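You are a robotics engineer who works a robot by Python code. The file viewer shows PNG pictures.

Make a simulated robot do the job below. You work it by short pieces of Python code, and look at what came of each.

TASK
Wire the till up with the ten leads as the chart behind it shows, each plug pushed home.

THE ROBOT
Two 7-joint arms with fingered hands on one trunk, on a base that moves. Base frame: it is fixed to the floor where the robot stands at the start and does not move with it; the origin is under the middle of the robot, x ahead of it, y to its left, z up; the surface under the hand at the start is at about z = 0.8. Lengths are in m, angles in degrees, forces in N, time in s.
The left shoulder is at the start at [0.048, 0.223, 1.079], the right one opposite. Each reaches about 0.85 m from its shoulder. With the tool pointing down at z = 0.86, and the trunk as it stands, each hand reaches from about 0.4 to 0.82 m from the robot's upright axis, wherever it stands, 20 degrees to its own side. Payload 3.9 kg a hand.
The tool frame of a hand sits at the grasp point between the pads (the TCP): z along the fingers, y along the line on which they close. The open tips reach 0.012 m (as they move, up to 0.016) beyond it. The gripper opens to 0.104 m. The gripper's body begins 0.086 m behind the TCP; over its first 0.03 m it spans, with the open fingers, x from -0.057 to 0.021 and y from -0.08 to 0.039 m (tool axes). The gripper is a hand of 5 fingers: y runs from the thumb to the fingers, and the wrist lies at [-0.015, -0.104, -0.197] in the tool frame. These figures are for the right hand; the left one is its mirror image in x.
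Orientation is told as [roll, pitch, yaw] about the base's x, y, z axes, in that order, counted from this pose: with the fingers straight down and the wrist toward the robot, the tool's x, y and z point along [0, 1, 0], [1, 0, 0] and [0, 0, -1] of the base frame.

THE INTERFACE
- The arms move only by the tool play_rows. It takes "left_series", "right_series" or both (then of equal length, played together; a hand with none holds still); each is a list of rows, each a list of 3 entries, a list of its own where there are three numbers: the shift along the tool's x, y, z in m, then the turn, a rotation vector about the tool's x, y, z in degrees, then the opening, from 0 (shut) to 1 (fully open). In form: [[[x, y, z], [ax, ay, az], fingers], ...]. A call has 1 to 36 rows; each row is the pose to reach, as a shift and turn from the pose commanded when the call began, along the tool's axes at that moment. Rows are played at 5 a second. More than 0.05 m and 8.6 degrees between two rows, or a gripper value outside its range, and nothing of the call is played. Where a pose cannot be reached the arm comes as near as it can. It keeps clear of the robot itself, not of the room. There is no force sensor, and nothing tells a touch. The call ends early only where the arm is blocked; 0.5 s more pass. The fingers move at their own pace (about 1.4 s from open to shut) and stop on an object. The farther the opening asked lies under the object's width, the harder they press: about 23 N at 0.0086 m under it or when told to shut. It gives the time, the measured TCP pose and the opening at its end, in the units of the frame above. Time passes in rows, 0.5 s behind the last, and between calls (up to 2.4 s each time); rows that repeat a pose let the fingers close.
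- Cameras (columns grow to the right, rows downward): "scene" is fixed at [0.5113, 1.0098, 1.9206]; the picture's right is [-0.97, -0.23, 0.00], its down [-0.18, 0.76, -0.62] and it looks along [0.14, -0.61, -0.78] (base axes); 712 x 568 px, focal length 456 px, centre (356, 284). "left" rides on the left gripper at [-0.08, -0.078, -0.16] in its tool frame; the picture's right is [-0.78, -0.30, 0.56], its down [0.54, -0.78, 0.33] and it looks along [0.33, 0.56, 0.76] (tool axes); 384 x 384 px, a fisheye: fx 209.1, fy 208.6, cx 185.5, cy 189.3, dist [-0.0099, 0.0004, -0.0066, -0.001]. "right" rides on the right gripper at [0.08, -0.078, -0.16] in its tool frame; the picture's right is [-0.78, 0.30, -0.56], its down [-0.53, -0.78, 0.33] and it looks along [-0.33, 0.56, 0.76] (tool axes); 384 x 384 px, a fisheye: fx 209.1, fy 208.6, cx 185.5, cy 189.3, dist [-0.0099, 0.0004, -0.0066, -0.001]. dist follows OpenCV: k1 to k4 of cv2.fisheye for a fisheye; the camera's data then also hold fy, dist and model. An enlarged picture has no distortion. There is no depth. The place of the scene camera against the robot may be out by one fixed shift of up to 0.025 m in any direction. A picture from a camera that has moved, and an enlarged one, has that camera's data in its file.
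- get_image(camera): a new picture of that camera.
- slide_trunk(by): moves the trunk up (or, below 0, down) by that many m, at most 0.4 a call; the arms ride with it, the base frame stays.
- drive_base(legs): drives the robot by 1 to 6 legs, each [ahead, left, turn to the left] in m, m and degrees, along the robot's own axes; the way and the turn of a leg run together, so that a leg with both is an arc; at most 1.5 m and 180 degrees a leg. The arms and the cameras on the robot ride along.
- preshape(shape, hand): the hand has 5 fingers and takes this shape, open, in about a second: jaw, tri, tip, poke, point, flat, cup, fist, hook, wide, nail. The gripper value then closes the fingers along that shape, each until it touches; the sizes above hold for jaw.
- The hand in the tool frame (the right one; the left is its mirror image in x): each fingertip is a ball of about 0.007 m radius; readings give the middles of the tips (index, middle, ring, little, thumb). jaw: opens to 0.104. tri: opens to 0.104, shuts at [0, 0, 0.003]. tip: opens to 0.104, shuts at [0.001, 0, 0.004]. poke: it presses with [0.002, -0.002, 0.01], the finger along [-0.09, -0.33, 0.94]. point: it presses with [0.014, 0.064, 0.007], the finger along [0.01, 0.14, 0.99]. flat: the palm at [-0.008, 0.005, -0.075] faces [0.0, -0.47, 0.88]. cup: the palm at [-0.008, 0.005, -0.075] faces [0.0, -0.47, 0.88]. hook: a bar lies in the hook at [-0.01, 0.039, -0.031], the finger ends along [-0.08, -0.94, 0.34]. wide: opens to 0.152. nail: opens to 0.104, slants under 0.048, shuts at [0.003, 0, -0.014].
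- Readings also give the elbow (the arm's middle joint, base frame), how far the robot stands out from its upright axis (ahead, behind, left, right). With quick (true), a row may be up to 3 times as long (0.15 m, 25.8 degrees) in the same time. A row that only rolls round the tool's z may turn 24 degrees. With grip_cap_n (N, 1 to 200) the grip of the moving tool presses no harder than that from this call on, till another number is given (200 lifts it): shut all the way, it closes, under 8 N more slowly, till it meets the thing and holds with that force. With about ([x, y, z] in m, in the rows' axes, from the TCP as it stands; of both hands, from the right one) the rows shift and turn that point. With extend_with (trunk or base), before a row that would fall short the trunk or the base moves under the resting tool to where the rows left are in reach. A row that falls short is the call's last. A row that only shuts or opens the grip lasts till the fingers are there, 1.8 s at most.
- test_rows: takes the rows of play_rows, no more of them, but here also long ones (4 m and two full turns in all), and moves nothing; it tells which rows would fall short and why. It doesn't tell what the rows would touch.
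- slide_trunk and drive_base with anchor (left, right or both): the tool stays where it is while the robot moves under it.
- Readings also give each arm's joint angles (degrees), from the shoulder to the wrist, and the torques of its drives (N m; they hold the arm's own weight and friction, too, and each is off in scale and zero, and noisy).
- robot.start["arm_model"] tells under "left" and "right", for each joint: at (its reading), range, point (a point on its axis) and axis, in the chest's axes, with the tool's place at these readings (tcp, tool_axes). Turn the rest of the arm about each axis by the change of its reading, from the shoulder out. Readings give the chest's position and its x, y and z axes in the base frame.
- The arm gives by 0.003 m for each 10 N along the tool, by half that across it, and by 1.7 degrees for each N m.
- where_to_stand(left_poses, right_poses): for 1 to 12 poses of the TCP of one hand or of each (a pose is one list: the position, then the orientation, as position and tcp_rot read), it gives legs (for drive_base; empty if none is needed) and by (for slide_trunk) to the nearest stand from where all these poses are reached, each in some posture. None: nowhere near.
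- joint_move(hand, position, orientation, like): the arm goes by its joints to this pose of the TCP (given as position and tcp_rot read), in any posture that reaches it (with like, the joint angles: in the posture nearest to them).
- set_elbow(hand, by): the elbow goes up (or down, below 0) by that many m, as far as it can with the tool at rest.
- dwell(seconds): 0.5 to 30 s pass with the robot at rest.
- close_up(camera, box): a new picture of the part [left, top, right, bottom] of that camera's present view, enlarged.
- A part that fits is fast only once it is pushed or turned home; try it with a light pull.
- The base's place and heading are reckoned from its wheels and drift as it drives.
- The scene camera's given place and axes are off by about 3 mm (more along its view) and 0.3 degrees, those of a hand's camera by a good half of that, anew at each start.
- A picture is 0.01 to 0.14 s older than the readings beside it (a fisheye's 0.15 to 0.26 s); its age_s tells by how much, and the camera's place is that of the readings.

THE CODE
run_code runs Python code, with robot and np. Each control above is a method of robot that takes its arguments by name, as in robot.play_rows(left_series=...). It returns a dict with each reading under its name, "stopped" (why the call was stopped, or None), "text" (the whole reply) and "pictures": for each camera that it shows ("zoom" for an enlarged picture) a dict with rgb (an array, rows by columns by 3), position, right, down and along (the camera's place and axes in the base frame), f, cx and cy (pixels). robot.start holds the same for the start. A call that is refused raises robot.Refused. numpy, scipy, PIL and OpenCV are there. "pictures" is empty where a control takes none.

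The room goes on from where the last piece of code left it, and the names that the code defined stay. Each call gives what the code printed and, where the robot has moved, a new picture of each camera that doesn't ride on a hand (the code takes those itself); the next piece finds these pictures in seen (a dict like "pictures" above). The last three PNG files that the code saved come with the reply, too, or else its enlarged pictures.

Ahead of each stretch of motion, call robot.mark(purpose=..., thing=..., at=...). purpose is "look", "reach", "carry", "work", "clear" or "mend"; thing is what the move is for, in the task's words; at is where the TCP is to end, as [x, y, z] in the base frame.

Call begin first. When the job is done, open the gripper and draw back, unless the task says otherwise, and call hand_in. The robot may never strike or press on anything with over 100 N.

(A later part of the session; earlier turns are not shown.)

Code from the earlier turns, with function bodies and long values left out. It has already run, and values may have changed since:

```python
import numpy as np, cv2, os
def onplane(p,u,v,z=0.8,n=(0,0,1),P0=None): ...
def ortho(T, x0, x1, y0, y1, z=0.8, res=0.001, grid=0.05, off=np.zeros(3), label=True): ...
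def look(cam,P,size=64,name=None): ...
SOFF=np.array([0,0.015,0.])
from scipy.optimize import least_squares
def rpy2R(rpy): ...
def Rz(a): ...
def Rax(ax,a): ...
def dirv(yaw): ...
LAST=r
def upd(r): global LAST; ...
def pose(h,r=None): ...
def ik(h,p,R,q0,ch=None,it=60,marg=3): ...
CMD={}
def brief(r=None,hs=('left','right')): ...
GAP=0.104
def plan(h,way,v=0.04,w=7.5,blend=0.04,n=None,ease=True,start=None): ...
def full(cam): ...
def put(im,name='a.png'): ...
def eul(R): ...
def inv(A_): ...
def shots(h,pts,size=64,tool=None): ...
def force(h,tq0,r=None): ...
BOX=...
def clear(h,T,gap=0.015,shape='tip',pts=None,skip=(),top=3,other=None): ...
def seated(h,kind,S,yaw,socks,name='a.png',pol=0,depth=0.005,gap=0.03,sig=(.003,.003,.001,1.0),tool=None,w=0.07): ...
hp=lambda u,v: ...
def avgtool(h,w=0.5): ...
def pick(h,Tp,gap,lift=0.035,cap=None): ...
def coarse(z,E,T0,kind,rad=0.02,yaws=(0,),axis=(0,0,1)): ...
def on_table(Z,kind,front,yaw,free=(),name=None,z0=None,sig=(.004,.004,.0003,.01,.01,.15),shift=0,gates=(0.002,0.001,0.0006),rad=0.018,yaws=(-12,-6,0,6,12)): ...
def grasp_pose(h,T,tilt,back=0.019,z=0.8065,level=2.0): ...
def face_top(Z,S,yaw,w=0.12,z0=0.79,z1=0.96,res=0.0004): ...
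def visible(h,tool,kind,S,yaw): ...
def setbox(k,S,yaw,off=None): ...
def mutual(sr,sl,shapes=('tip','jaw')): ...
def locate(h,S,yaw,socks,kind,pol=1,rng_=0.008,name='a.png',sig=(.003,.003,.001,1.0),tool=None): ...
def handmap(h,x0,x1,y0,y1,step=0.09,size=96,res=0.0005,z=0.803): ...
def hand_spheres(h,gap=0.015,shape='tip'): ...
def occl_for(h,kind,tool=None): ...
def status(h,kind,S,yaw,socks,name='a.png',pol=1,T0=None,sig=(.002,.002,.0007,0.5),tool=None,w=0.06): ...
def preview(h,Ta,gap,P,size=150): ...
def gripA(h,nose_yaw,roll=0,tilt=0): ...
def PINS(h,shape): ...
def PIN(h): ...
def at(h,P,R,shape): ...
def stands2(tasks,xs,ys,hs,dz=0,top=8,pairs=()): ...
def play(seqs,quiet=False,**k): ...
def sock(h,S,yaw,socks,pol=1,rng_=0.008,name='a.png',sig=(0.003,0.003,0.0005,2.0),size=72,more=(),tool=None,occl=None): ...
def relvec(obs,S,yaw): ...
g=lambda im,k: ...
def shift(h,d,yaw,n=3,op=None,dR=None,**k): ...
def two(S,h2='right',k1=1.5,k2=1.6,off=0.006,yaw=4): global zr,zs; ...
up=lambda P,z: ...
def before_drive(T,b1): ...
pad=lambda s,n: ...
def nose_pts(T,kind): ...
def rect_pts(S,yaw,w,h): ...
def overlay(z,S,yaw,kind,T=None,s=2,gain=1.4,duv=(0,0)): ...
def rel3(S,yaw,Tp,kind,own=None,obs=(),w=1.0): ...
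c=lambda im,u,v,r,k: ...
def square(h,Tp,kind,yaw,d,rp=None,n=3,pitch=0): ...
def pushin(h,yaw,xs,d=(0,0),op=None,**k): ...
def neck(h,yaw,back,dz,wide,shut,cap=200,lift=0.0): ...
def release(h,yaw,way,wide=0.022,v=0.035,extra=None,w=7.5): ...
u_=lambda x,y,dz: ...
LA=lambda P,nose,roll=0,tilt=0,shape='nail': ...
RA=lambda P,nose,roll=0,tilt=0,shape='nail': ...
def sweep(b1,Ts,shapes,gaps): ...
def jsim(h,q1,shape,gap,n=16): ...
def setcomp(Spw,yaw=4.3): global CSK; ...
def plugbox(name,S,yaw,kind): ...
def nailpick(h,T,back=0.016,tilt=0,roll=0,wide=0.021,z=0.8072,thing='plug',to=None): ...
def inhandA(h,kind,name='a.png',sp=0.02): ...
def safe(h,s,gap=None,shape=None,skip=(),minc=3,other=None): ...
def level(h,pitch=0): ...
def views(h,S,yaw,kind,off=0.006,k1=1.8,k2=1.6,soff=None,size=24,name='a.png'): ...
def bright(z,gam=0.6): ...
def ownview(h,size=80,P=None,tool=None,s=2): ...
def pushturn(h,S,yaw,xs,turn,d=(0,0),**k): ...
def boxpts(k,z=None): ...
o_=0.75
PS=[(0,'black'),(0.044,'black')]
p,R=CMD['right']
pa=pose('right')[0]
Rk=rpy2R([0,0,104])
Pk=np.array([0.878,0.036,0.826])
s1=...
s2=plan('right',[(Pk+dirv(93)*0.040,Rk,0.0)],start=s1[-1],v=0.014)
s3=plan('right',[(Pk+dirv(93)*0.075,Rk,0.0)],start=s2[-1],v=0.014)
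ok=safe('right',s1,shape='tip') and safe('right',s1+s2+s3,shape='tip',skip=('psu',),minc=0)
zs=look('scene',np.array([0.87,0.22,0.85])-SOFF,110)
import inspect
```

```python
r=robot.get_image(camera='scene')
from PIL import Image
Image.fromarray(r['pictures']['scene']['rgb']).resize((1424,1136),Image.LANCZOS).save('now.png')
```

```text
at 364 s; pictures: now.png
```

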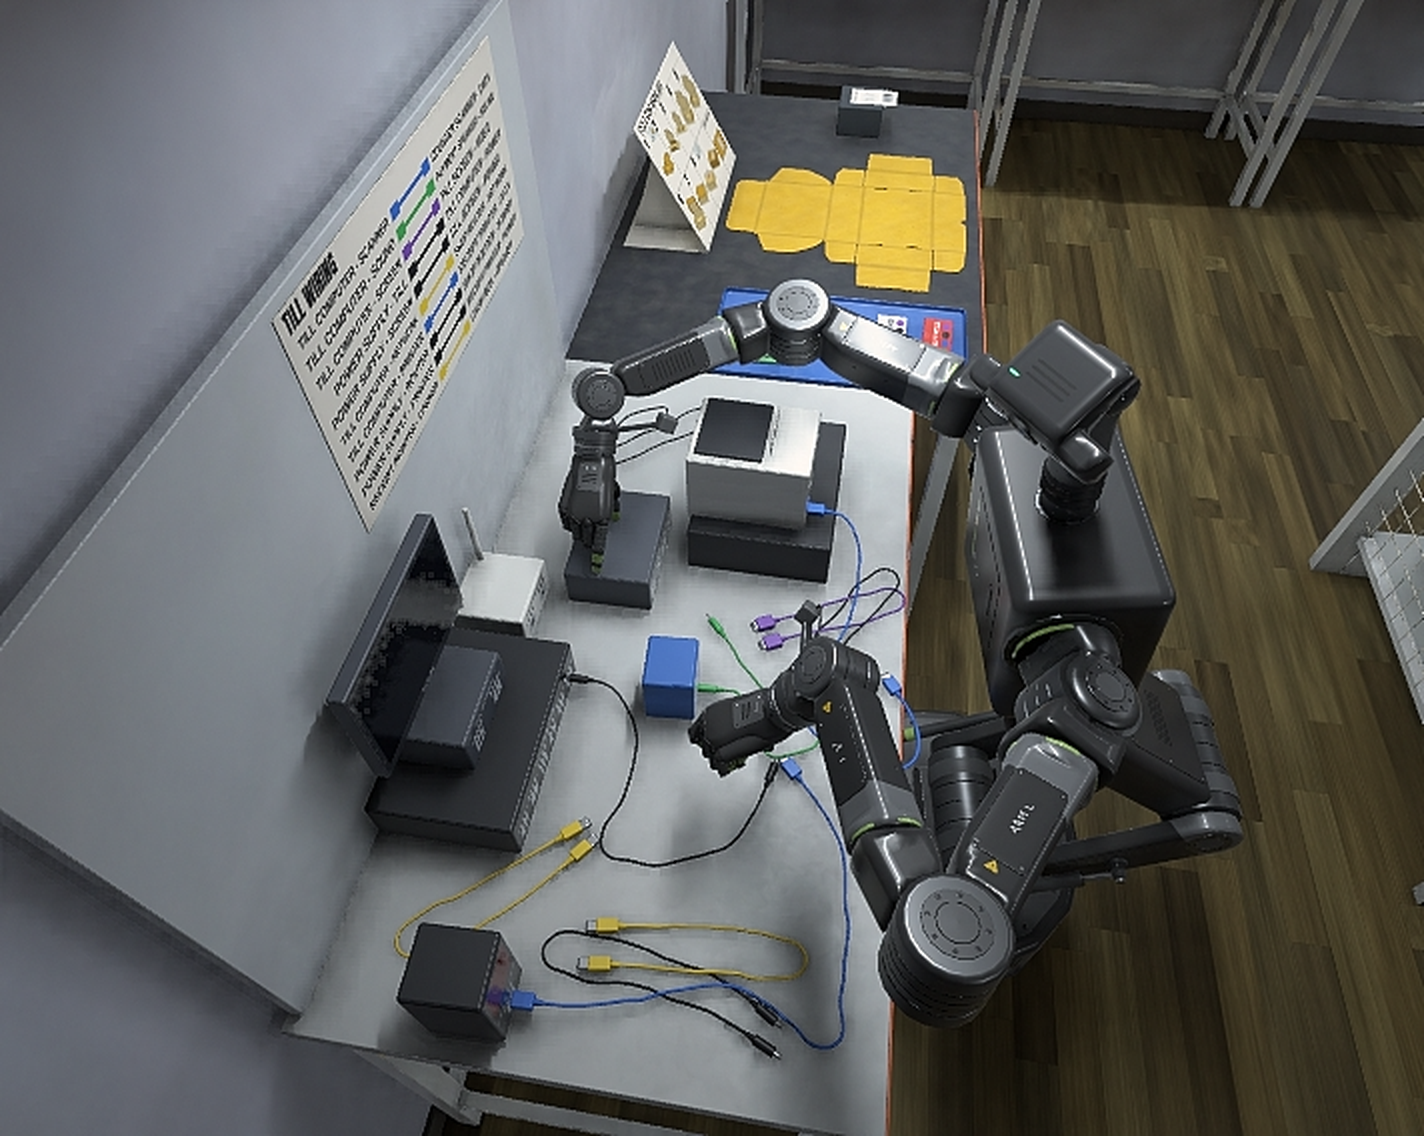

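```python
def simclear(h,s,shape,skip=(),q=None):
    q=np.array(LAST[h+'_joint angles']) if q is None else q; w=[]
    for i,(p,R,o) in enumerate(s):
        q,e,pts=ik(h,p,R,q); w.append(clear(h,(p,R),o*GAP,shape,pts=pts,skip=skip,top=1)[0]+(i,round(e*1000,1)))
    return min(w),np.round(q),np.round(pts[3],3),max(x[-1] for x in w)
for yaw in (95,100,104,110):
  for tilt in (0,-10,10):
    for z in (0.826,0.836):
        Rk=Rax([0,1,0],tilt)@rpy2R([0,0,yaw]); Pk=np.array([0.878,0.036,z])
        p0=pose('right')[0]
        s=plan('right',[(p0+[0,0,0.03],CMD['right'][1],0.6),(Pk+[0,0,0.085],Rk,0.0),(Pk,Rk,0.0,0.0),(Pk+dirv(93)*0.075,Rk,0.0)],start=(p0,CMD['right'][1],0.75))
        print(yaw,tilt,z,simclear('right',s,'tip',skip=('psu',)))
```

```text
95 0 0.826 ((0.2, 'printer', 'arm', 10, np.float64(0.1)), array([ 101.,   39., -109.,   57.,  139.,  -66.,  -80.]), array([ 0.627, -0.112,  1.088]), np.float64(0.1))
95 0 0.836 ((6.1, 'printer', 'arm', 10, np.float64(0.1)), array([ 102.,   40., -109.,   58.,  139.,  -67.,  -79.]), array([ 0.627, -0.113,  1.093]), np.float64(0.1))
95 -10 0.826 ((-13.0, 'printer', 'cam', 9, np.float64(0.0)), array([ 103.,   45., -111.,   70.,  133.,  -53.,  -79.]), array([ 0.611, -0.143,  1.097]), np.float64(0.1))
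95 -10 0.836 ((-13.0, 'printer', 'cam', 9, np.float64(0.0)), array([ 104.,   46., -111.,   71.,  133.,  -54.,  -78.]), array([ 0.61 , -0.144,  1.101]), np.float64(0.1))
95 10 0.826 ((-11.8, 'printer', 'arm', 10, np.float64(0.1)), array([  97.,   31., -108.,   39.,  144.,  -80.,  -81.]), array([ 0.644, -0.067,  1.073]), np.float64(0.1))
95 10 0.836 ((-6.3, 'printer', 'arm', 10, np.float64(0.1)), array([  98.,   31., -108.,   40.,  144.,  -81.,  -80.]), array([ 0.644, -0.069,  1.078]), np.float64(0.1))
100 0 0.826 ((-4.4, 'printer', 'arm', 10, np.float64(0.1)), array([ 100.,   37., -108.,   53.,  140.,  -71.,  -85.]), array([ 0.632, -0.101,  1.084]), np.float64(0.1))
100 0 0.836 ((1.6, 'printer', 'arm', 10, np.float64(0.1)), array([ 101.,   38., -108.,   54.,  140.,  -71.,  -84.]), array([ 0.631, -0.102,  1.089]), np.float64(0.1))
100 -10 0.826 ((-5.0, 'printer', 'cam', 9, np.float64(0.0)), array([ 102.,   44., -110.,   67.,  134.,  -58.,  -84.]), array([ 0.615, -0.135,  1.094]), np.float64(0.1))
100 -10 0.836 ((-5.0, 'printer', 'cam', 9, np.float64(0.0)), array([ 103.,   44., -110.,   68.,  134.,  -58.,  -83.]), array([ 0.615, -0.136,  1.099]), np.float64(0.1))
100 10 0.826 ((-20.1, 'printer', 'arm', 10, np.float64(0.1)), array([  96.,   28., -108.,   33.,  144.,  -86.,  -87.]), array([ 0.648, -0.05 ,  1.066]), np.float64(0.1))
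100 10 0.836 ((-13.1, 'printer', 'arm', 10, np.float64(0.1)), array([  97.,   28., -108.,   34.,  144.,  -86.,  -86.]), array([ 0.648, -0.052,  1.072]), np.float64(0.1))
104 0 0.826 ((-7.5, 'printer', 'arm', 10, np.float64(0.1)), array([  99.,   36., -108.,   50.,  140.,  -74.,  -89.]), array([ 0.636, -0.092,  1.082]), np.float64(0.1))
104 0 0.836 ((-1.4, 'printer', 'arm', 10, np.float64(0.1)), array([ 100.,   36., -108.,   50.,  140.,  -75.,  -88.]), array([ 0.635, -0.093,  1.087]), np.float64(0.1))
104 -10 0.826 ((-3.0, 'printer', 'arm', 10, np.float64(0.1)), array([ 102.,   43., -109.,   65.,  134.,  -61.,  -88.]), array([ 0.619, -0.128,  1.093]), np.float64(0.1))
104 -10 0.836 ((1.8, 'printer', 'cam', 9, np.float64(0.0)), array([ 103.,   43., -109.,   65.,  134.,  -62.,  -87.]), array([ 0.618, -0.129,  1.097]), np.float64(0.1))
104 10 0.826 ((-28.3, 'printer', 'arm', 10, np.float64(0.1)), array([  95.,   25., -107.,   26.,  144.,  -91.,  -92.]), array([ 0.652, -0.032,  1.061]), np.float64(0.2))
104 10 0.836 ((-20.8, 'printer', 'arm', 10, np.float64(0.1)), array([  96.,   25., -107.,   27.,  144.,  -91.,  -91.]), array([ 0.651, -0.035,  1.067]), np.float64(0.2))
110 0 0.826 ((-10.7, 'printer', 'arm', 10, np.float64(0.1)), array([  98.,   33., -107.,   45.,  140.,  -80.,  -95.]), array([ 0.641, -0.077,  1.078]), np.float64(0.1))
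110 0 0.836 ((-4.5, 'printer', 'arm', 10, np.float64(0.1)), array([  99.,   33., -107.,   45.,  140.,  -80.,  -94.]), array([ 0.641, -0.078,  1.083]), np.float64(0.1))
110 -10 0.826 ((0.7, 'printer', 'arm', 10, np.float64(0.1)), array([ 101.,   40., -108.,   61.,  135.,  -66.,  -93.]), array([ 0.625, -0.117,  1.091]), np.float64(0.1))
110 -10 0.836 ((6.0, 'printer', 'arm', 10, np.float64(0.1)), array([ 102.,   41., -108.,   62.,  135.,  -67.,  -93.]), array([ 0.624, -0.118,  1.095]), np.float64(0.1))
110 10 0.826 ((-42.1, 'paper', 'arm', 9, np.float64(1.6)), array([  92.,   15., -107.,    7.,  144., -102., -102.]), array([0.655, 0.021, 1.045]), np.float64(8.8))
110 10 0.836 ((-37.8, 'paper', 'arm', 9, np.float64(0.8)), array([  93.,   15., -107.,    7.,  145., -103., -102.]), array([0.656, 0.021, 1.05 ]), np.float64(7.4))
at 364 s; pictures: none, as the robot has not moved
```

```python
robot.mark(purpose='reach',thing='power supply',at=[0.878,0.036,0.832])
p0=pose('right')[0]; R0=CMD['right'][1]
play({'right':plan('right',[(p0+[0,-0.01,0.03],R0,0.55)],n=3)})
r=upd(robot.set_elbow(hand='right',by=0.05)); brief(r,['right'])
for yaw in (98,104):
    z=0.832
    Rk=rpy2R([0,0,yaw]); Pk=np.array([0.878,0.036,z])
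    s=plan('right',[(Pk+[0,0,0.08],Rk,0.0),(Pk,Rk,0.0,0.0),(Pk+dirv(93)*0.075,Rk,0.0)])
    print(yaw,z,simclear('right',s,'tip',skip=('psu',)))
```

```text
right [0.8648 0.193  0.9112] [0.1, -0.1, 95.4] gap 0.0467 q [ 109   34 -107   62  137  -67  -66] elb [ 0.64 -0.08  1.13] err mm [-0.5  0.9  1.5] deg 95.4
right [0.8655 0.1935 0.9108] [0.1, -0.1, 95.5] gap 0.0556 q [ 120   28 -132   62  160  -61  -77] elb [ 0.63 -0.06  1.18] err mm [0.2 1.4 1.1] deg 95.5
98 0.832 ((-6.8, 'printer', 'arm', 18, np.float64(25.7)), array([ 101.,   11., -124.,   27.,  127., -112., -169.]), array([0.661, 0.045, 1.084]), np.float64(32.0))
104 0.832 ((-6.4, 'printer', 'arm', 16, np.float64(36.3)), array([ 101.,   14., -116.,   34.,  118., -112., -169.]), array([0.662, 0.031, 1.085]), np.float64(39.2))
at 367 s; pictures: scene
```

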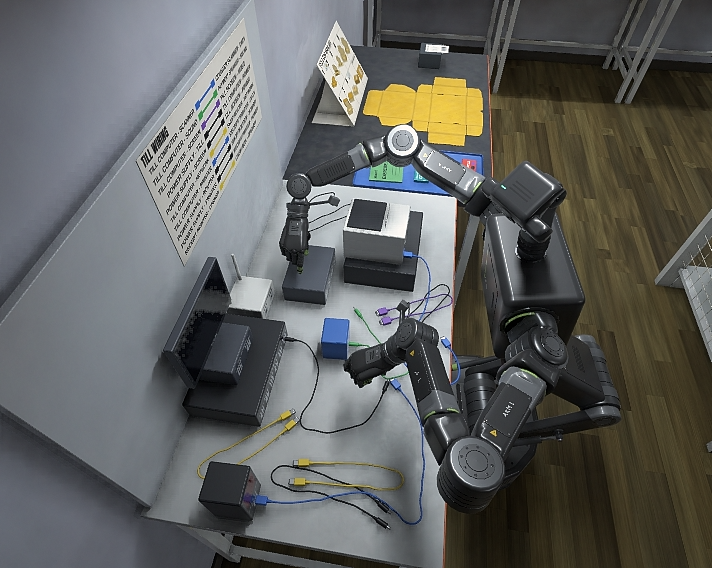

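```python
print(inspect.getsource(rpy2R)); 
R0=np.array([[0,1,0],[1,0,0],[0,0,-1.]])
brief()
# protect helper globals: list those that helpers use
import types
used=set()
def names(co):
    s=set(co.co_names)
    for k in co.co_consts:
        if isinstance(k,types.CodeType): s|=names(k)
    return s
for k,v in list(globals().items()):
    if isinstance(v,types.FunctionType) and v.__module__==plan.__module__: used|=names(v.__code__)
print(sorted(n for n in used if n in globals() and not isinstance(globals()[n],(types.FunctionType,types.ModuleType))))
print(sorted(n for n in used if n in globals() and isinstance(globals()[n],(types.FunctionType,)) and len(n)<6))
for yaw in (98,104):
    z=0.832
    Rk=rpy2R([0,0,yaw]); Pk=np.array([0.878,0.036,z])
    s=plan('right',[(Pk+[0,0,0.08],Rk,0.0),(Pk,Rk,0.0,0.0),(Pk+dirv(93)*0.075,Rk,0.0)])
    print(yaw,z,simclear('right',s,'tip',skip=('psu',)))
```

```text
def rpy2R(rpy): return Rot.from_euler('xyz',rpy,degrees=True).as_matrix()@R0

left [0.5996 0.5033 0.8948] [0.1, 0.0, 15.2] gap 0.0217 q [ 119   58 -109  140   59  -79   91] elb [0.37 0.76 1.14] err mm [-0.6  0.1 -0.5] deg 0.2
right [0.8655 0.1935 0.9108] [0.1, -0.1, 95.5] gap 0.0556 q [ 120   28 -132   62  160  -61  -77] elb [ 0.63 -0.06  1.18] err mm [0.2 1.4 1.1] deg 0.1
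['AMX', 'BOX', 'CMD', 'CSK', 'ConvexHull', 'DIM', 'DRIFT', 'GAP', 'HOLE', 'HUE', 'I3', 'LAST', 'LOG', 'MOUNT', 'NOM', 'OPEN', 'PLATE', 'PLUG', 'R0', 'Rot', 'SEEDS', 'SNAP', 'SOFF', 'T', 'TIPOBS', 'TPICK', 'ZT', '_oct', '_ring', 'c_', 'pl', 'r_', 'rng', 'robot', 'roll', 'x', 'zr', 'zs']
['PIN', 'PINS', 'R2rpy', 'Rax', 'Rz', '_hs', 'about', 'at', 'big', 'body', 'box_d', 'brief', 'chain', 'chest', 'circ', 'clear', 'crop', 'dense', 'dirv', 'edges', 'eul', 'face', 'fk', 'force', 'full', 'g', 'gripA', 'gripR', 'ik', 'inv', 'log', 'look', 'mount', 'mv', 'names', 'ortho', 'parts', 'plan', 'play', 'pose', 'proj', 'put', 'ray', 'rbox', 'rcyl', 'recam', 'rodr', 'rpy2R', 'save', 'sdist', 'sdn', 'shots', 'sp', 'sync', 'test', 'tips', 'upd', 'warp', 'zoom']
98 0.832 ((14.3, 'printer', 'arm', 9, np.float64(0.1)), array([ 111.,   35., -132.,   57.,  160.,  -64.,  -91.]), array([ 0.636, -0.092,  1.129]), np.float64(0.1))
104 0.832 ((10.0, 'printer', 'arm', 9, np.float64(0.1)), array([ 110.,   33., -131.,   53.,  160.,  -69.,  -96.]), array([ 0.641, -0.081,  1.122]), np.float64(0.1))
at 367 s; pictures: none, as the robot has not moved
```

```python
Rk=rpy2R([0,0,103]); Pk=np.array([0.878,0.036,0.826])
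s1=plan('right',[(Pk+[0,0,0.085],Rk,0.0,0.03),(Pk,Rk,0.0)])
s2=plan('right',[(Pk+dirv(93)*0.04,Rk,0.0)],start=s1[-1],v=0.012)
print(simclear('right',s1,'tip'),simclear('right',s1+s2,'tip',skip=('psu',)))
if safe('right',s1):
    play({'right':s1},grip_cap_n=200)
    robot.mark(purpose='work',thing='power supply',at=[float(v) for v in Pk+dirv(93)*0.07])
    tq0=np.array(LAST['right_joint torques'])
    play({'right':s2}); print(force('right',tq0))
    z=look('scene',np.array([0.85,0.18,0.85])-SOFF,140); put(bright(z)['rgb'])
```

```text
((9.5, 'psu', 'index', 7, np.float64(0.1)), array([ 108.,   38., -132.,   48.,  159.,  -75., -102.]), array([ 0.63 , -0.111,  1.112]), np.float64(0.1)) ((15.0, 'table', 'index', 7, np.float64(0.1)), array([ 109.,   36., -131.,   52.,  159.,  -71.,  -98.]), array([ 0.636, -0.097,  1.117]), np.float64(0.1))
right 8 rows; clear (9.5, 'psu', 'index', 7) q [ 108.   38. -132.   48.  159.  -75. -102.] OK
right [0.8778 0.0366 0.8267] [0.4, -0.3, 103.0] gap 0.0003 q [ 101   42 -109   48  141  -80  -94] elb [ 0.62 -0.13  1.08] err mm [-0.2  0.6  0.7] deg 0.5
right [0.8767 0.0707 0.8271] [0.2, -1.2, 102.5] gap 0.0003 q [ 100   41 -107   51  140  -76  -90] elb [ 0.63 -0.12  1.08] err mm [ 0.8 -5.2  1.1] deg 1.3
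[-2.4 10.4 -3.3]
at 371 s; pictures: scene, a.png
```

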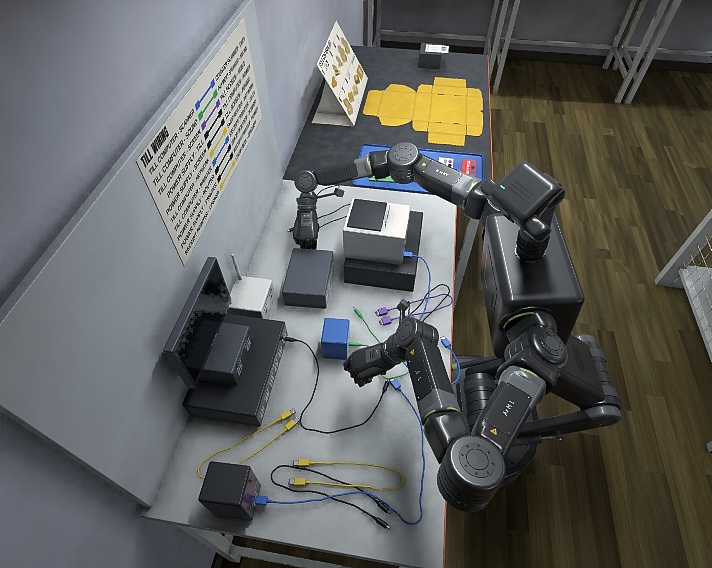

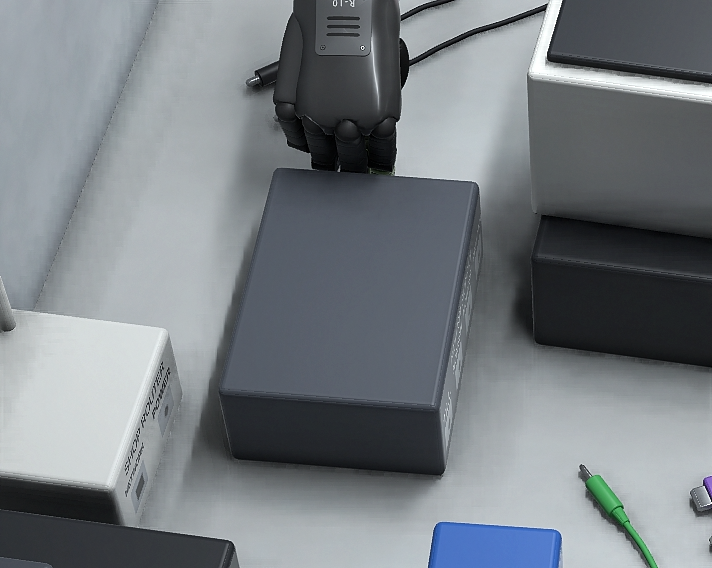

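```python
def boxfit(z,uvs,ztop,dep,wid):
    """uvs: top corners front-left, front-right, back-right, back-left (None to skip)"""
    P=[None if u is None else onplane(z,u[0],u[1],ztop)+SOFF for u in uvs]
    loc=[(0,0),(0,-wid),(dep,-wid),(dep,0)]
    def f(a): return np.concatenate([(np.array([a[0],a[1],0])+Rz(a[2])@np.array([l[0],l[1],0])-p)[:2] for l,p in zip(loc,P) if p is not None])*1000
    s=least_squares(f,[0.8,0.3,5]); print('front-left',np.round(s.x,4),'res',np.round(s.fun,1)); return s.x
a=boxfit(z,[(440,408),(479,183),(275,169),(219,390)],0.871,0.128,0.178)
q=np.array(LAST['right_joint angles']); _,_,pts=ik('right',*CMD['right'],q)
print(clear('right',CMD['right'],0,'tip',pts=pts,skip=('psu',)))
s3=plan('right',[(CMD['right'][0]+dirv(93)*0.04,Rk,0.0)],v=0.012)
print(simclear('right',s3,'tip',skip=('psu',)))
z2=look('scene',np.array([0.68,0.0,1.03])-SOFF,140); put(bright(z2)['rgb'])
```

```text
front-left [0.769  0.2753 7.5521] res [-0.2  1.5 -0.1 -1.5  0.6 -2.  -0.3  2. ]
[(12.8, 'printer', 'arm'), (15.0, 'table', 'index'), (66.9, 'paper', 'arm')]
((-6.7, 'printer', 'arm', 5, np.float64(0.0)), array([ 101.,   37., -108.,   54.,  139.,  -72.,  -86.]), array([ 0.639, -0.101,  1.08 ]), np.float64(0.1))
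at 373 s; pictures: a.png
```

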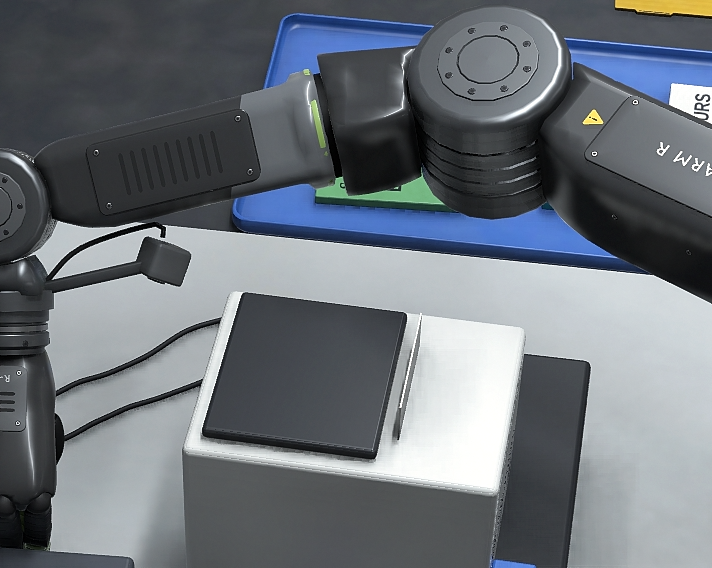

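```python
Sps,yps,Z=sock('left',[0.779,0.250,0.8258],6.5,[(0,'black'),(0.044,'black'),(0.088,'black')],rng_=0.012,tool=pose('left'))
print(Sps,yps)
```

```text
face [0.7774 0.2465 0.8273] yaw 8.0 moved mm [-1.8  1.2  1.5] n 1802 rms 0.17
[0.7774 0.2465 0.8273] 7.959269926451575
at 377 s; pictures: a.png
```

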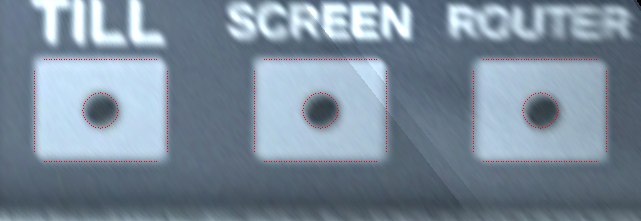

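```python
Rk=rpy2R([0,0,100]); p1=CMD['right'][0]+dirv(89)*0.046
robot.mark(purpose='work',thing='power supply',at=[float(v) for v in p1])
s3=plan('right',[(p1,Rk,0.0)],v=0.012)
print(simclear('right',s3,'tip',skip=('psu',)))
play({'right':s3}); print(force('right',tq0))
Sps,yps,Z=sock('left',[0.777,0.292,0.8262],6.5,[(0,'black'),(0.044,'black'),(0.088,'black'),(0.132,'black')],rng_=0.014,tool=pose('left'))
print(Sps,yps)
```

```text
((-7.9, 'printer', 'arm', 5, np.float64(0.0)), array([ 101.,   37., -108.,   55.,  139.,  -70.,  -83.]), array([ 0.639, -0.101,  1.081]), np.float64(0.2))
right [0.8787 0.1179 0.8264] [0.0, -1.2, 99.4] gap 0.0003 q [ 100   38 -107   54  140  -70  -84] elb [ 0.63 -0.1   1.08] err mm [ 2.  -4.   0.4] deg 1.3
[-3.5  9.8 -2.4]
face [0.7732 0.2815 0.8267] yaw 7.9 moved mm [-0.8  0.1  0.5] n 696 rms 0.22
[0.7732 0.2815 0.8267] 7.851867903080838
at 382 s; pictures: scene, a.png
```

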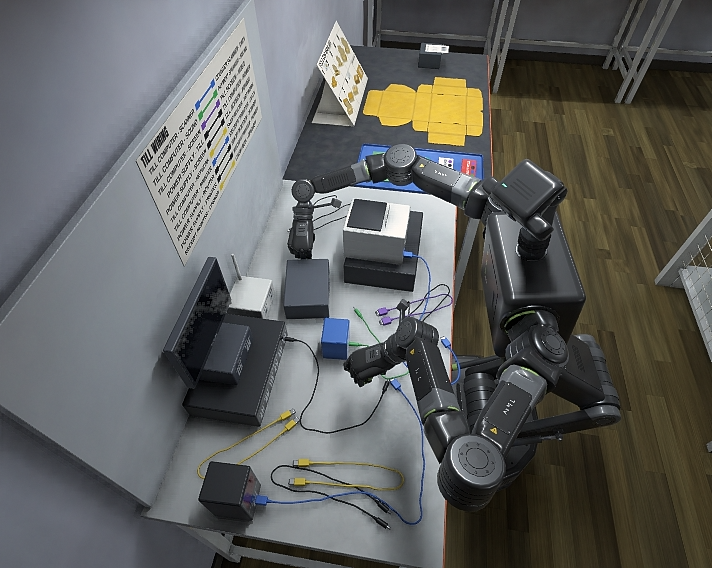

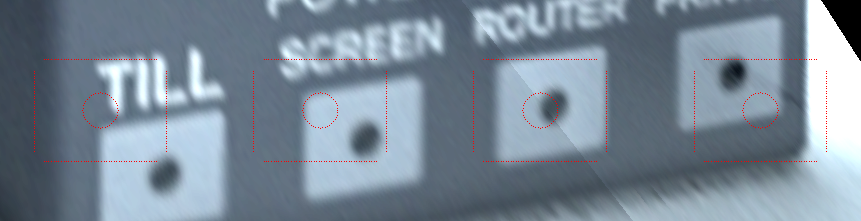

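```python
def holes_from_rect(Z,Sf,yf,uvs,res=0.0002,u0=100,v0=110,zs=0.8258):
    cpos=np.array(Z[0]['position']); out=[]
    for u,v in uvs:
        X=Sf+dirv(yf-90)*(u-u0)*res+np.array([0,0,(v0-v)*res]); out.append(cpos+(X-cpos)*(zs-cpos[2])/(X[2]-cpos[2]))
    out=np.array(out); d=out[0]-out[-1]; yaw=np.degrees(np.arctan2(d[1],d[0]))-90
    print(np.round(out,4),'yaw',yaw,'pitch',np.linalg.norm(d)/(len(out)-1)); return out[0],yaw
S_,y_=holes_from_rect(Z,Sps,yps,[(164,174),(365,139),(553,105),(734,74)])
PS4=[(0,'black'),(0.044,'black'),(0.088,'black'),(0.132,'black')]
Sps,yps,Z=sock('left',S_,y_,PS4,rng_=0.004,tool=pose('left'))
z=look('scene',np.array([0.85,0.22,0.85])-SOFF,140); put(bright(z)['rgb'],'b.png')
```

```text
[[0.7637 0.2754 0.8258]
 [0.7755 0.2327 0.8258]
 [0.7875 0.1901 0.8258]
 [0.7993 0.147  0.8258]] yaw 15.470022389289909 pitch 0.04441005644275935
face [0.7611 0.2774 0.8283] yaw 15.7 moved mm [-2.6  1.6  2.5] n 3194 rms 0.17
at 383 s; pictures: a.png, b.png
```

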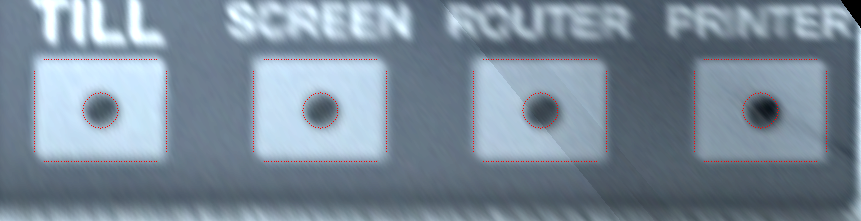

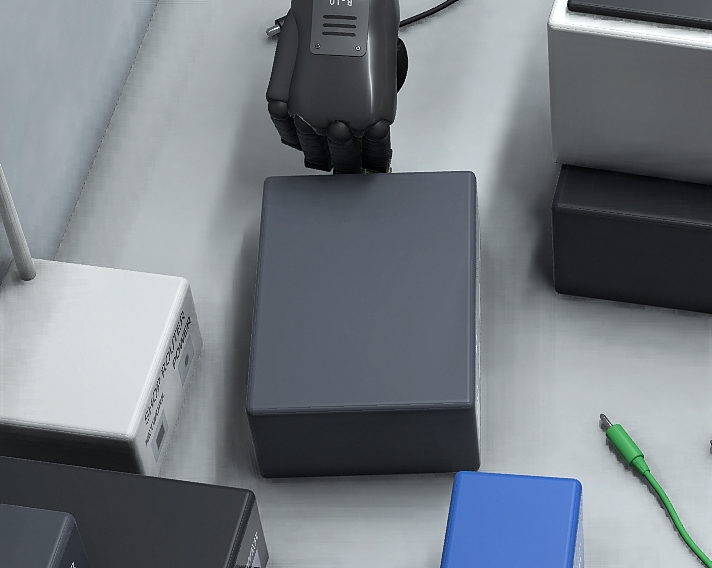

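```python
BOX['psu']=(tuple((np.array([0.7637,0.2754,0])+dirv(105.5)*0.025)[:2]),15.5,0.13,0.18,0.8,0.871)
Zs=shots('left',[np.array([0.56,0.49,0.808])],size=110,tool=pose('left'))
zs_=look('scene',np.array([0.56,0.49,0.808])-SOFF,60)
a=ortho(Zs,0.48,0.66,0.40,0.58,z=0.808,res=0.0003,grid=0.02)
b=ortho([zs_],0.48,0.66,0.40,0.58,z=0.808,res=0.0003,grid=0.02,off=SOFF)
put(np.hstack([g(a,1.2),g(b,1.3)]))
```

```text
at 383 s; pictures: a.png
```

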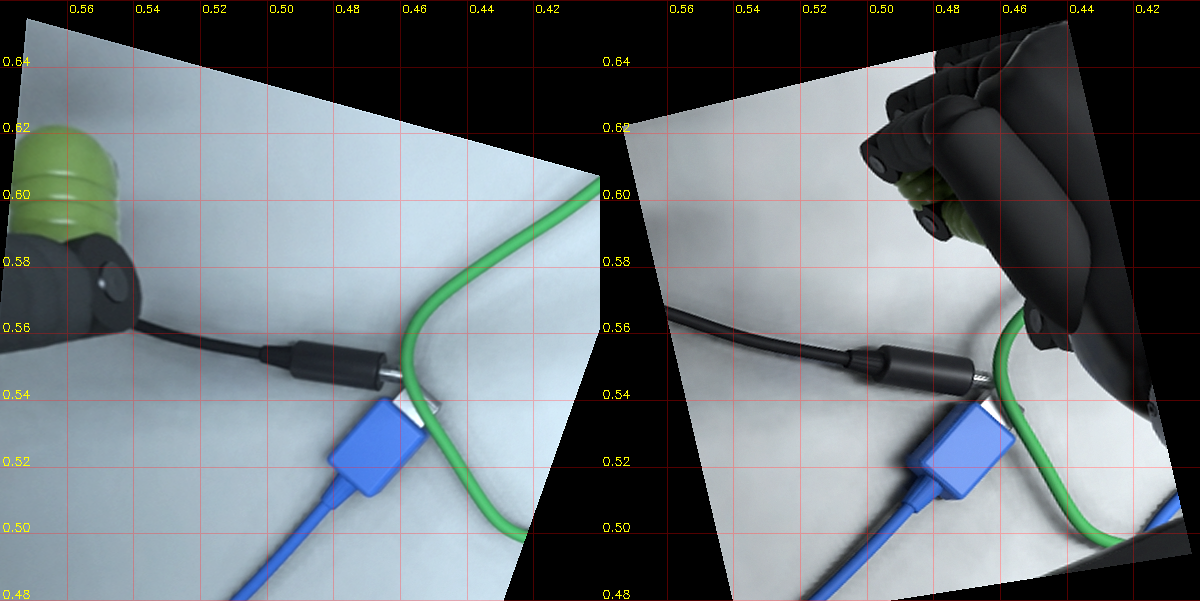

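```python
TA2=on_table(Zs,'black',(0.548,0.465),-100,name='a.png',z0=0.8025)
Sh,Nh=hand_spheres('left',0.0,'nail')
for zlim in (-0.03,-0.045,-0.06):
    m=(Sh[:,2]>zlim); i=np.argmax(np.where(m,Sh[:,1]+Sh[:,3],-1)); print(zlim,Nh[i],np.round(Sh[i],4),Sh[i,1]+Sh[i,3])
for nm in ('index','middle','ring','little'):
    m=(Nh==nm); print(nm,np.round(Sh[m],3).tolist())
Rl=rpy2R([0,0,-5]); Pl=np.array([0.715,0.258,0.822])
sl=plan('left',[(np.array([0.63,0.44,0.96]),rpy2R([0,0,8]),0.0,0.04),(Pl+[-0.005,0.01,0.11],Rl,0.0,0.04),(Pl,Rl,0.0)])
sl2=plan('left',[(Pl+dirv(3)*0.075,Rl,0.0)],start=sl[-1],v=0.014)
print(simclear('left',sl,'nail'),simclear('left',sl+sl2,'nail',skip=('psu',)))
Ro=rpy2R([0,0,84]); Po=np.array([0.865,0.04,0.975])
sr=plan('right',[(CMD['right'][0]+[0,-0.025,0.01],Rk,0.0,0.015),(np.array([0.875,0.07,0.93]),rpy2R([0,0,95]),0.0,0.03),(Po,Ro,0.0)])
print(simclear('right',sr,'tip',skip=('psu',)))
mutual(pad(sr,len(sl)+len(sl2)),sl+sl2,('tip','nail'))
```

```text
black front [0.5492 0.4653 0.8089] rpy [  0.    0.  -98.4] (110, 0.15, array([], dtype=float64)) {}
-0.03 index [-0.005   0.0185 -0.027   0.0085] 0.027
-0.045 index [-0.009  0.034 -0.042  0.009] 0.043000000000000003
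-0.06 index [-0.009  0.034 -0.042  0.009] 0.043000000000000003
index [[-0.003, 0.007, -0.014, 0.007], [-0.004, 0.011, -0.018, 0.008], [-0.004, 0.015, -0.023, 0.008], [-0.005, 0.018, -0.027, 0.008], [-0.005, 0.018, -0.027, 0.008], [-0.006, 0.024, -0.032, 0.009], [-0.008, 0.029, -0.037, 0.009], [-0.009, 0.034, -0.042, 0.009], [-0.009, 0.034, -0.042, 0.009], [-0.01, 0.032, -0.053, 0.01], [-0.012, 0.029, -0.065, 0.01], [-0.013, 0.027, -0.076, 0.011]]
middle [[0.008, 0.027, -0.078, 0.011], [0.008, 0.028, -0.063, 0.01], [0.009, 0.029, -0.049, 0.01], [0.009, 0.03, -0.034, 0.009], [0.009, 0.03, -0.034, 0.009], [0.009, 0.022, -0.032, 0.009], [0.009, 0.014, -0.029, 0.009], [0.009, 0.006, -0.027, 0.008], [0.009, 0.006, -0.027, 0.008], [0.009, 0.003, -0.034, 0.008], [0.009, -0.001, -0.04, 0.008], [0.009, -0.004, -0.047, 0.007]]
ring [[0.027, 0.025, -0.081, 0.011], [0.027, 0.026, -0.067, 0.01], [0.027, 0.026, -0.054, 0.01], [0.027, 0.027, -0.04, 0.009], [0.027, 0.027, -0.04, 0.009], [0.027, 0.019, -0.038, 0.009], [0.026, 0.011, -0.037, 0.009], [0.026, 0.003, -0.035, 0.008], [0.026, 0.003, -0.035, 0.008], [0.026, -0.0, -0.042, 0.008], [0.026, -0.004, -0.048, 0.008], [0.026, -0.007, -0.055, 0.007]]
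little [[0.045, 0.02, -0.087, 0.01], [0.045, 0.02, -0.074, 0.01], [0.046, 0.021, -0.062, 0.009], [0.046, 0.021, -0.049, 0.009], [0.046, 0.021, -0.049, 0.009], [0.044, 0.014, -0.047, 0.009], [0.043, 0.007, -0.046, 0.008], [0.041, 0.0, -0.044, 0.008], [0.041, 0.0, -0.044, 0.008], [0.039, -0.003, -0.05, 0.008], [0.038, -0.005, -0.055, 0.007], [0.036, -0.008, -0.061, 0.007]]
((7.8, 'psu', 'ring', 11, np.float64(0.2)), array([ 106.,   10., -109.,  106.,   53.,  -67.,   92.]), array([0.554, 0.562, 1.119]), np.float64(0.2)) ((28.7, 'table', 'index', 11, np.float64(0.2)), array([ 104.,    7., -109.,   89.,   59.,  -59.,   79.]), array([0.56 , 0.545, 1.11 ]), np.float64(0.2))
((1.1, 'printer', 'arm', 0, np.float64(0.1)), array([ 119.,   51., -110.,   66.,  136.,  -75.,  -63.]), array([ 0.587, -0.174,  1.152]), np.float64(0.1))
mutual (165.9, 'other cam', 'index')
at 383 s; pictures: a.png
```

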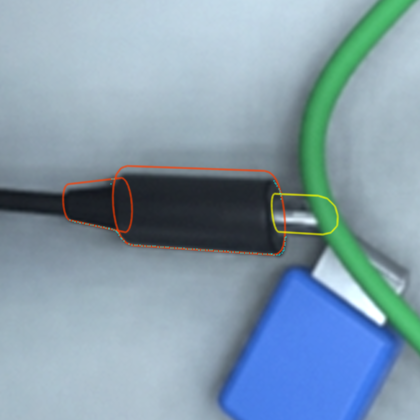

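```python
Rl=rpy2R([0,0,0]); Pl=np.array([0.712,0.257,0.810])
sl=plan('left',[(np.array([0.63,0.44,0.96]),rpy2R([0,0,8]),0.0,0.04),(Pl+[-0.005,0.01,0.12],Rl,0.0,0.04),(Pl,Rl,0.0)])
sl2=plan('left',[(Pl+dirv(2)*0.066,Rl,0.0)],start=sl[-1],v=0.014)
print(simclear('left',sl,'nail'),simclear('left',sl+sl2,'nail',skip=('psu',)))
robot.mark(purpose='reach',thing='power supply',at=[float(v) for v in Pl])
if safe('left',sl) and safe('right',sr,skip=('psu',),minc=-9):
    play({'left':sl,'right':sr})
    robot.mark(purpose='work',thing='power supply',at=[float(v) for v in Pl+dirv(2)*0.07])
    tq0=np.array(LAST['left_joint torques'])
    play({'left':sl2}); print(force('left',tq0))
    z=look('scene',np.array([0.90,0.27,0.85])-SOFF,140); put(bright(z)['rgb'],'b.png')
    put(g(full('right')['rgb'],1.2),'a.png')
```

```text
((12.5, 'psu', 'ring', 11, np.float64(0.0)), array([ 105.,    8., -111.,  105.,   52.,  -70.,   98.]), array([0.558, 0.551, 1.115]), np.float64(0.0)) ((16.7, 'table', 'index', 11, np.float64(0.0)), array([ 104.,    6., -110.,   90.,   57.,  -63.,   87.]), array([0.562, 0.538, 1.107]), np.float64(0.1))
left 12 rows; clear (12.5, 'psu', 'ring', 11) q [ 105.    8. -111.  105.   52.  -70.   98.] OK
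right 7 rows; clear (1.1, 'printer', 'arm', 0) q [ 119.   51. -110.   66.  136.  -75.  -63.] OK
left [0.7119 0.2564 0.8107] [0.0, 0.0, 0.1] gap 0.0001 q [ 105    8 -110  105   53  -70   98] elb [0.56 0.55 1.11] err mm [-0.1 -0.6  0.7] deg 0.1
right [0.864  0.0418 0.9761] [0.3, -0.4, 83.9] gap 0.0003 q [ 119   51 -108   66  135  -76  -63] elb [ 0.58 -0.17  1.15] err mm [-1.   1.8  1.1] deg 0.5
left [0.7747 0.2517 0.8075] [0.2, -0.3, -0.6] gap 0.0001 q [ 104    5 -110   90   56  -64   88] elb [0.56 0.54 1.1 ] err mm [-3.3 -7.6 -2.5] deg 0.7
[7.2 3.8 3.6]
at 390 s; pictures: scene, b.png, a.png
```

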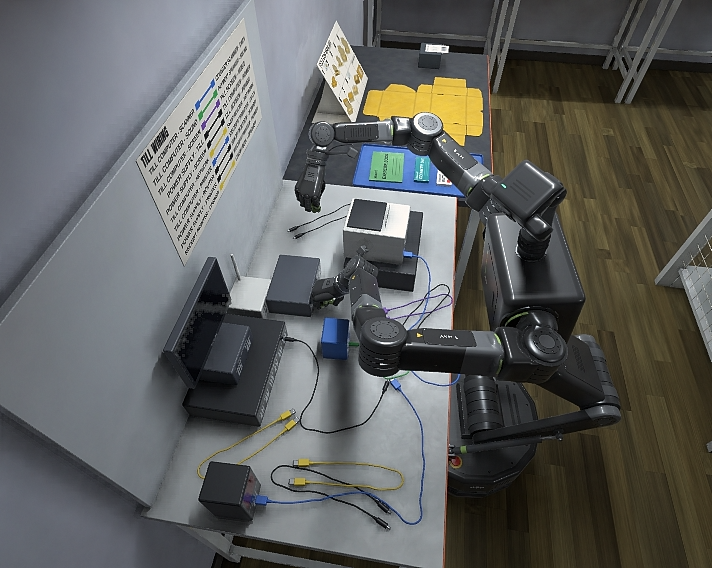

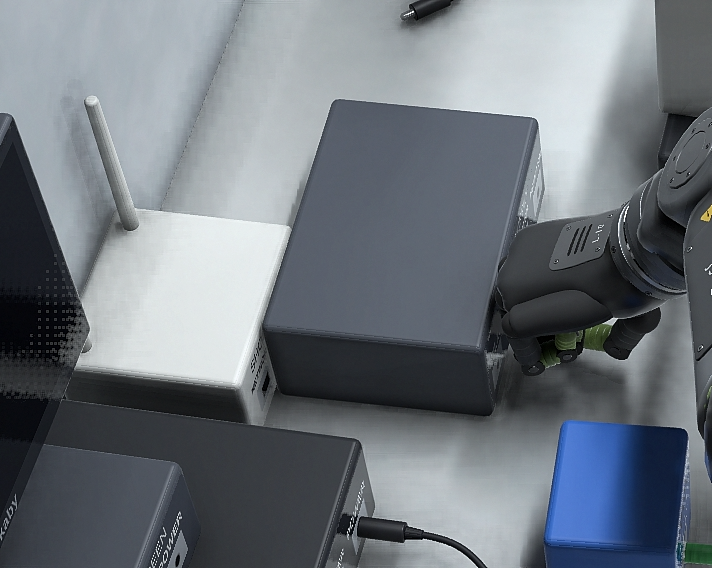

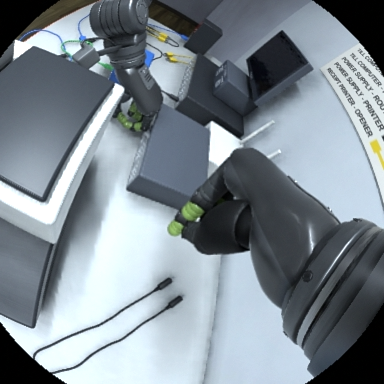

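```python
print(LAST['text'])
a=boxfit(z,[(487,348),(539,118),(333,99),(263,325)],0.871,0.128,0.178)
print([np.round(onplane(z,u,v,0.867)+SOFF,4) for u,v in [(291,226),(240,385)]])
zl=full('left'); put(g(zl['rgb'],1.2))
```

```text
t: 388.7
left_position: [0.7747, 0.2517, 0.8075]
left_tcp_rot: [0.2, -0.3, -0.6]
left_finger_gap: 0.0001
left_shape: nail
left_fingertips: [[-0.0052, 0.002, -0.0135], [0.0076, -0.0033, -0.0541], [0.026, -0.0056, -0.0612], [0.0364, -0.0076, -0.0671], [-0.0013, -0.0065, -0.0154]]
left_joint angles: [103.6, 4.9, -109.9, 90.5, 56.1, -63.5, 87.6]
left_joint torques: [19.28, 4.67, 6.77, -5.06, -2.0, -0.94, 0.16]
left_elbow: [0.562, 0.538, 1.1018]
right_position: [0.8652, 0.0382, 0.9764]
right_tcp_rot: [0.3, -0.4, 84.0]
right_finger_gap: 0.0003
right_shape: tip
right_fingertips: [[0.0028, -0.0053, 0.0008], [-0.0088, -0.0036, -0.0474], [-0.0248, -0.0075, -0.0558], [-0.0352, -0.0082, -0.0627], [-0.0066, 0.002, -0.0004]]
right_joint angles: [118.5, 51.2, -108.1, 65.4, 135.1, -75.7, -62.8]
right_joint torques: [16.75, -2.96, 7.25, -0.54, 0.5, 0.43, -0.04]
right_elbow: [0.5833, -0.1703, 1.1513]
left joints allow a turn about the tool's z of: [130.0, -90.0]
trunk travel left (down, up): [-0.199, 0.192]
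robot x, y, heading: [0.2423, 0.2348, 11.5]
stands out: [0.64, 0.415, 0.292, 0.54]
chest position: [0.2504, 0.2339, 1.0816]
chest axes: [[0.9711, 0.197, -0.1346], [-0.1984, 0.9801, 0.0031], [0.1325, 0.0237, 0.9909]]
front-left [0.8054 0.3138 6.1257] res [ 0.3  1.7  0.1 -1.8  0.1 -1.8 -0.6  2. ]
[array([0.9441, 0.2504, 0.867 ]), array([0.9329, 0.3651, 0.867 ])]
at 392 s; pictures: a.png
```

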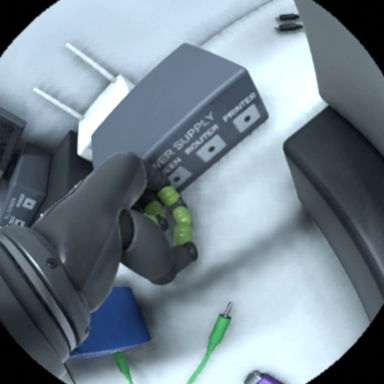

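```python
pushin('left',4.5,[0.004,0.008,0.011,0.014],d=(-0.002,0))
print(force('left',tq0))
z=look('scene',np.array([0.93,0.27,0.85])-SOFF,140); put(bright(z)['rgb'],'b.png')
```

```text
force [21.8 -7.1 -5.8] moved mm [5.5 0.3 0.7] lag mm [-12.3  -5.1  -1.8] tips [-0.0044, -0.0018, -0.0127] [0.0, -0.0091, -0.0149]
[29.5 -1.6 -2.1]
at 396 s; pictures: scene, b.png
```

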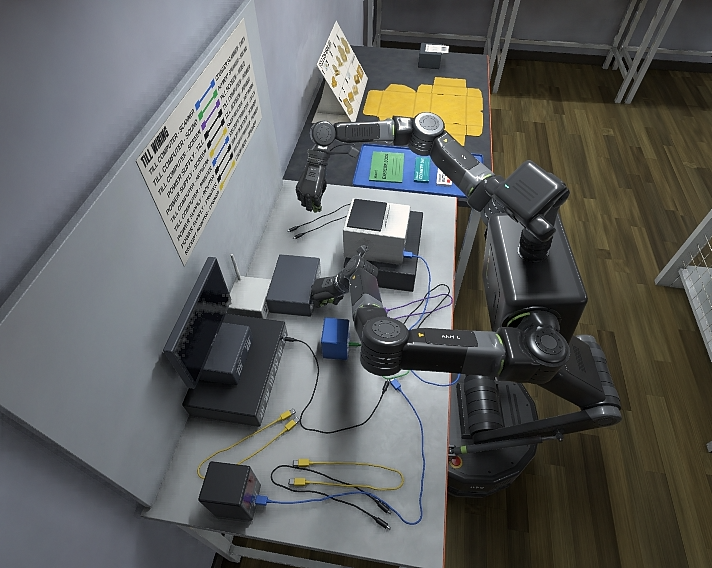

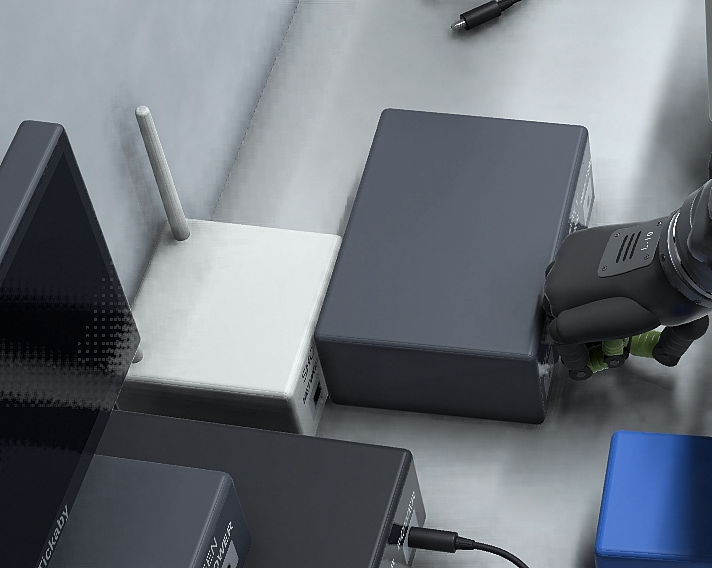

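```python
def hoverA(h,T,back=0.018,dz=0.022,roll=0,tilt=0,z=0.8072):
    yaw=eul(T[1])[2]; P=T[0]-dirv(yaw)*back; P[2]=z+dz
    return at(h,P,gripA(h,yaw,roll,tilt),'nail')
BOX['psu']=((0.814,0.317),4.8,0.13,0.18,0.8,0.871)
H=hoverA('left',TA2); pl_=pose('left')[0]
robot.mark(purpose='reach',thing='black lead',at=[float(v) for v in H[0]])
s=plan('left',[(pl_+[-0.03,0.003,0.012],Rl,0.0,0.02),(np.array([0.69,0.28,0.91]),Rl,0.1,0.04),(np.array([0.58,0.40,0.92]),H[1],0.021/GAP,0.05),(H[0]+[0,0,0.03],H[1],0.021/GAP,0.02),(H[0],H[1],0.021/GAP)],start=(pl_,Rl,0.0))
if safe('left',s,skip=('psu',)):
    play({'left':s})
    Zs=[ownview('left',size=80,P=TA2[0]-dirv(-98)*0.012)]
    TA2=on_table(Zs,'black',TA2[0][:2],eul(TA2[1])[2],name='a.png',z0=0.8025,rad=0.006)
    Sps,yps,Z=sock('left',[0.816,0.292,0.8258],4.8,PS4,rng_=0.012,tool=pose('left'),name='b.png')
```

```text
left 14 rows; clear (18.2, 'printer', 'cam', 0) q [ 100.   67. -111.  141.   43.  -59.   68.] NOT OK left hand would fall short: row 10, 11, 12, 13, 14 (row 10: joint 4 at its end (1 is at the shoulder); short by 0.017 m and 0.0 degrees; the last pose is in reach with the trunk moved by 0.05 m; with extend_with the robot looks for a place from which the rows are in reach)
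left fingertips at the las
at 397 s; pictures: scene
```

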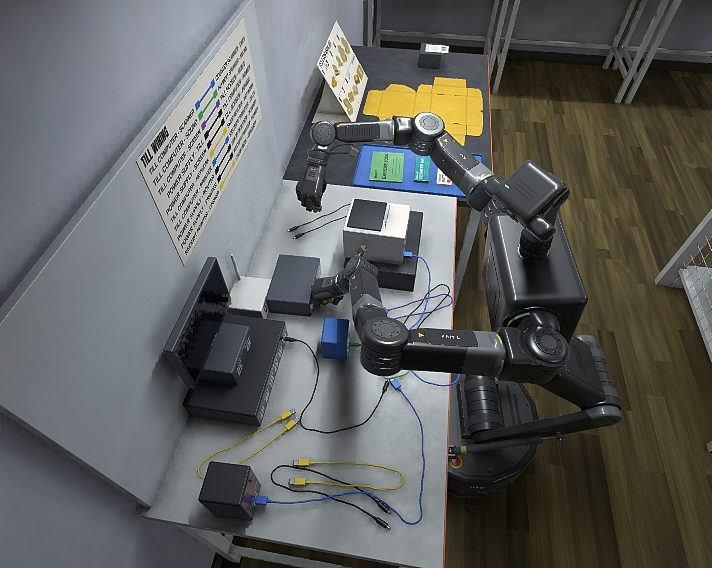

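```python
Still=np.array([0.816,0.291,0.8258])
Tpick=hoverA('left',TA2,dz=0); Tup=hoverA('left',TA2,dz=0.08)
Tins=LA(Still-dirv(4.8)*0.018,4.8); Tpre=LA(Still-dirv(4.8)*0.04,4.8)
Tobs=(np.array([0.865,0.04,0.975]),rpy2R([0,0,84]))
print(clear('left',Tins,0.013,'nail'),clear('left',Tpre,0.013,'nail'))
for dz in (0,0.05):
    print('dz',dz); stands2([('left',Tpick,'nail'),('left',Tup,'nail'),('left',Tins,'nail'),('right',Tobs,'tip')],[0.18,0.21,0.24,0.27],[0.1,0.16,0.235],[0,11.5,20],dz=dz,top=6,pairs=[(2,3)])
```

```text
[(1.7, 'psu', 'index'), (13.1, 'printer', 'wrist'), (17.8, 'table', 'index')] [(1.7, 'printer', 'wrist'), (17.8, 'table', 'index'), (22.0, 'psu', 'index')]
dz 0
15 [ 0.21  0.1  11.5 ] [18. 15. 16. 40.] [134. 214.  13. 121.  67.]
11 [ 0.27  0.1  20.  ] [14. 11. 13. 40.] [134. 214.  13. 124.  67.]
11 [ 0.24  0.1  11.5 ] [13. 11. 20. 40.] [134. 214.  13. 124.  67.]
9 [ 0.24  0.1  20.  ] [19. 16.  9. 40.] [134. 214.  13. 126.  67.]
9 [0.21 0.1  0.  ] [12.  9. 20. 19.] [134. 199.  13.  80.  67.]
7 [ 0.21  0.16 11.5 ] [11.  9.  7. 37.] [134. 214.  13. 114.  67.]
dz 0.05
15 [ 0.21  0.1  11.5 ] [22. 17. 15. 40.] [134. 214.  13. 123.  67.]
13 [ 0.27  0.1  20.  ] [18. 13. 13. 40.] [134. 214.  13. 129.  67.]
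12 [ 0.24  0.1  11.5 ] [17. 12. 20. 40.] [134. 214.  13. 125.  67.]
10 [0.21 0.1  0.  ] [16. 10. 22. 26.] [134. 214.  13. 102.  67.]
8 [ 0.24  0.1  20.  ] [23. 17.  8. 40.] [134. 214.  13. 128.  67.]
8 [ 0.27  0.1  11.5 ] [13.  8. 22. 40.] [134. 214.  13. 130.  67.]
at 397 s; pictures: none, as the robot has not moved
```

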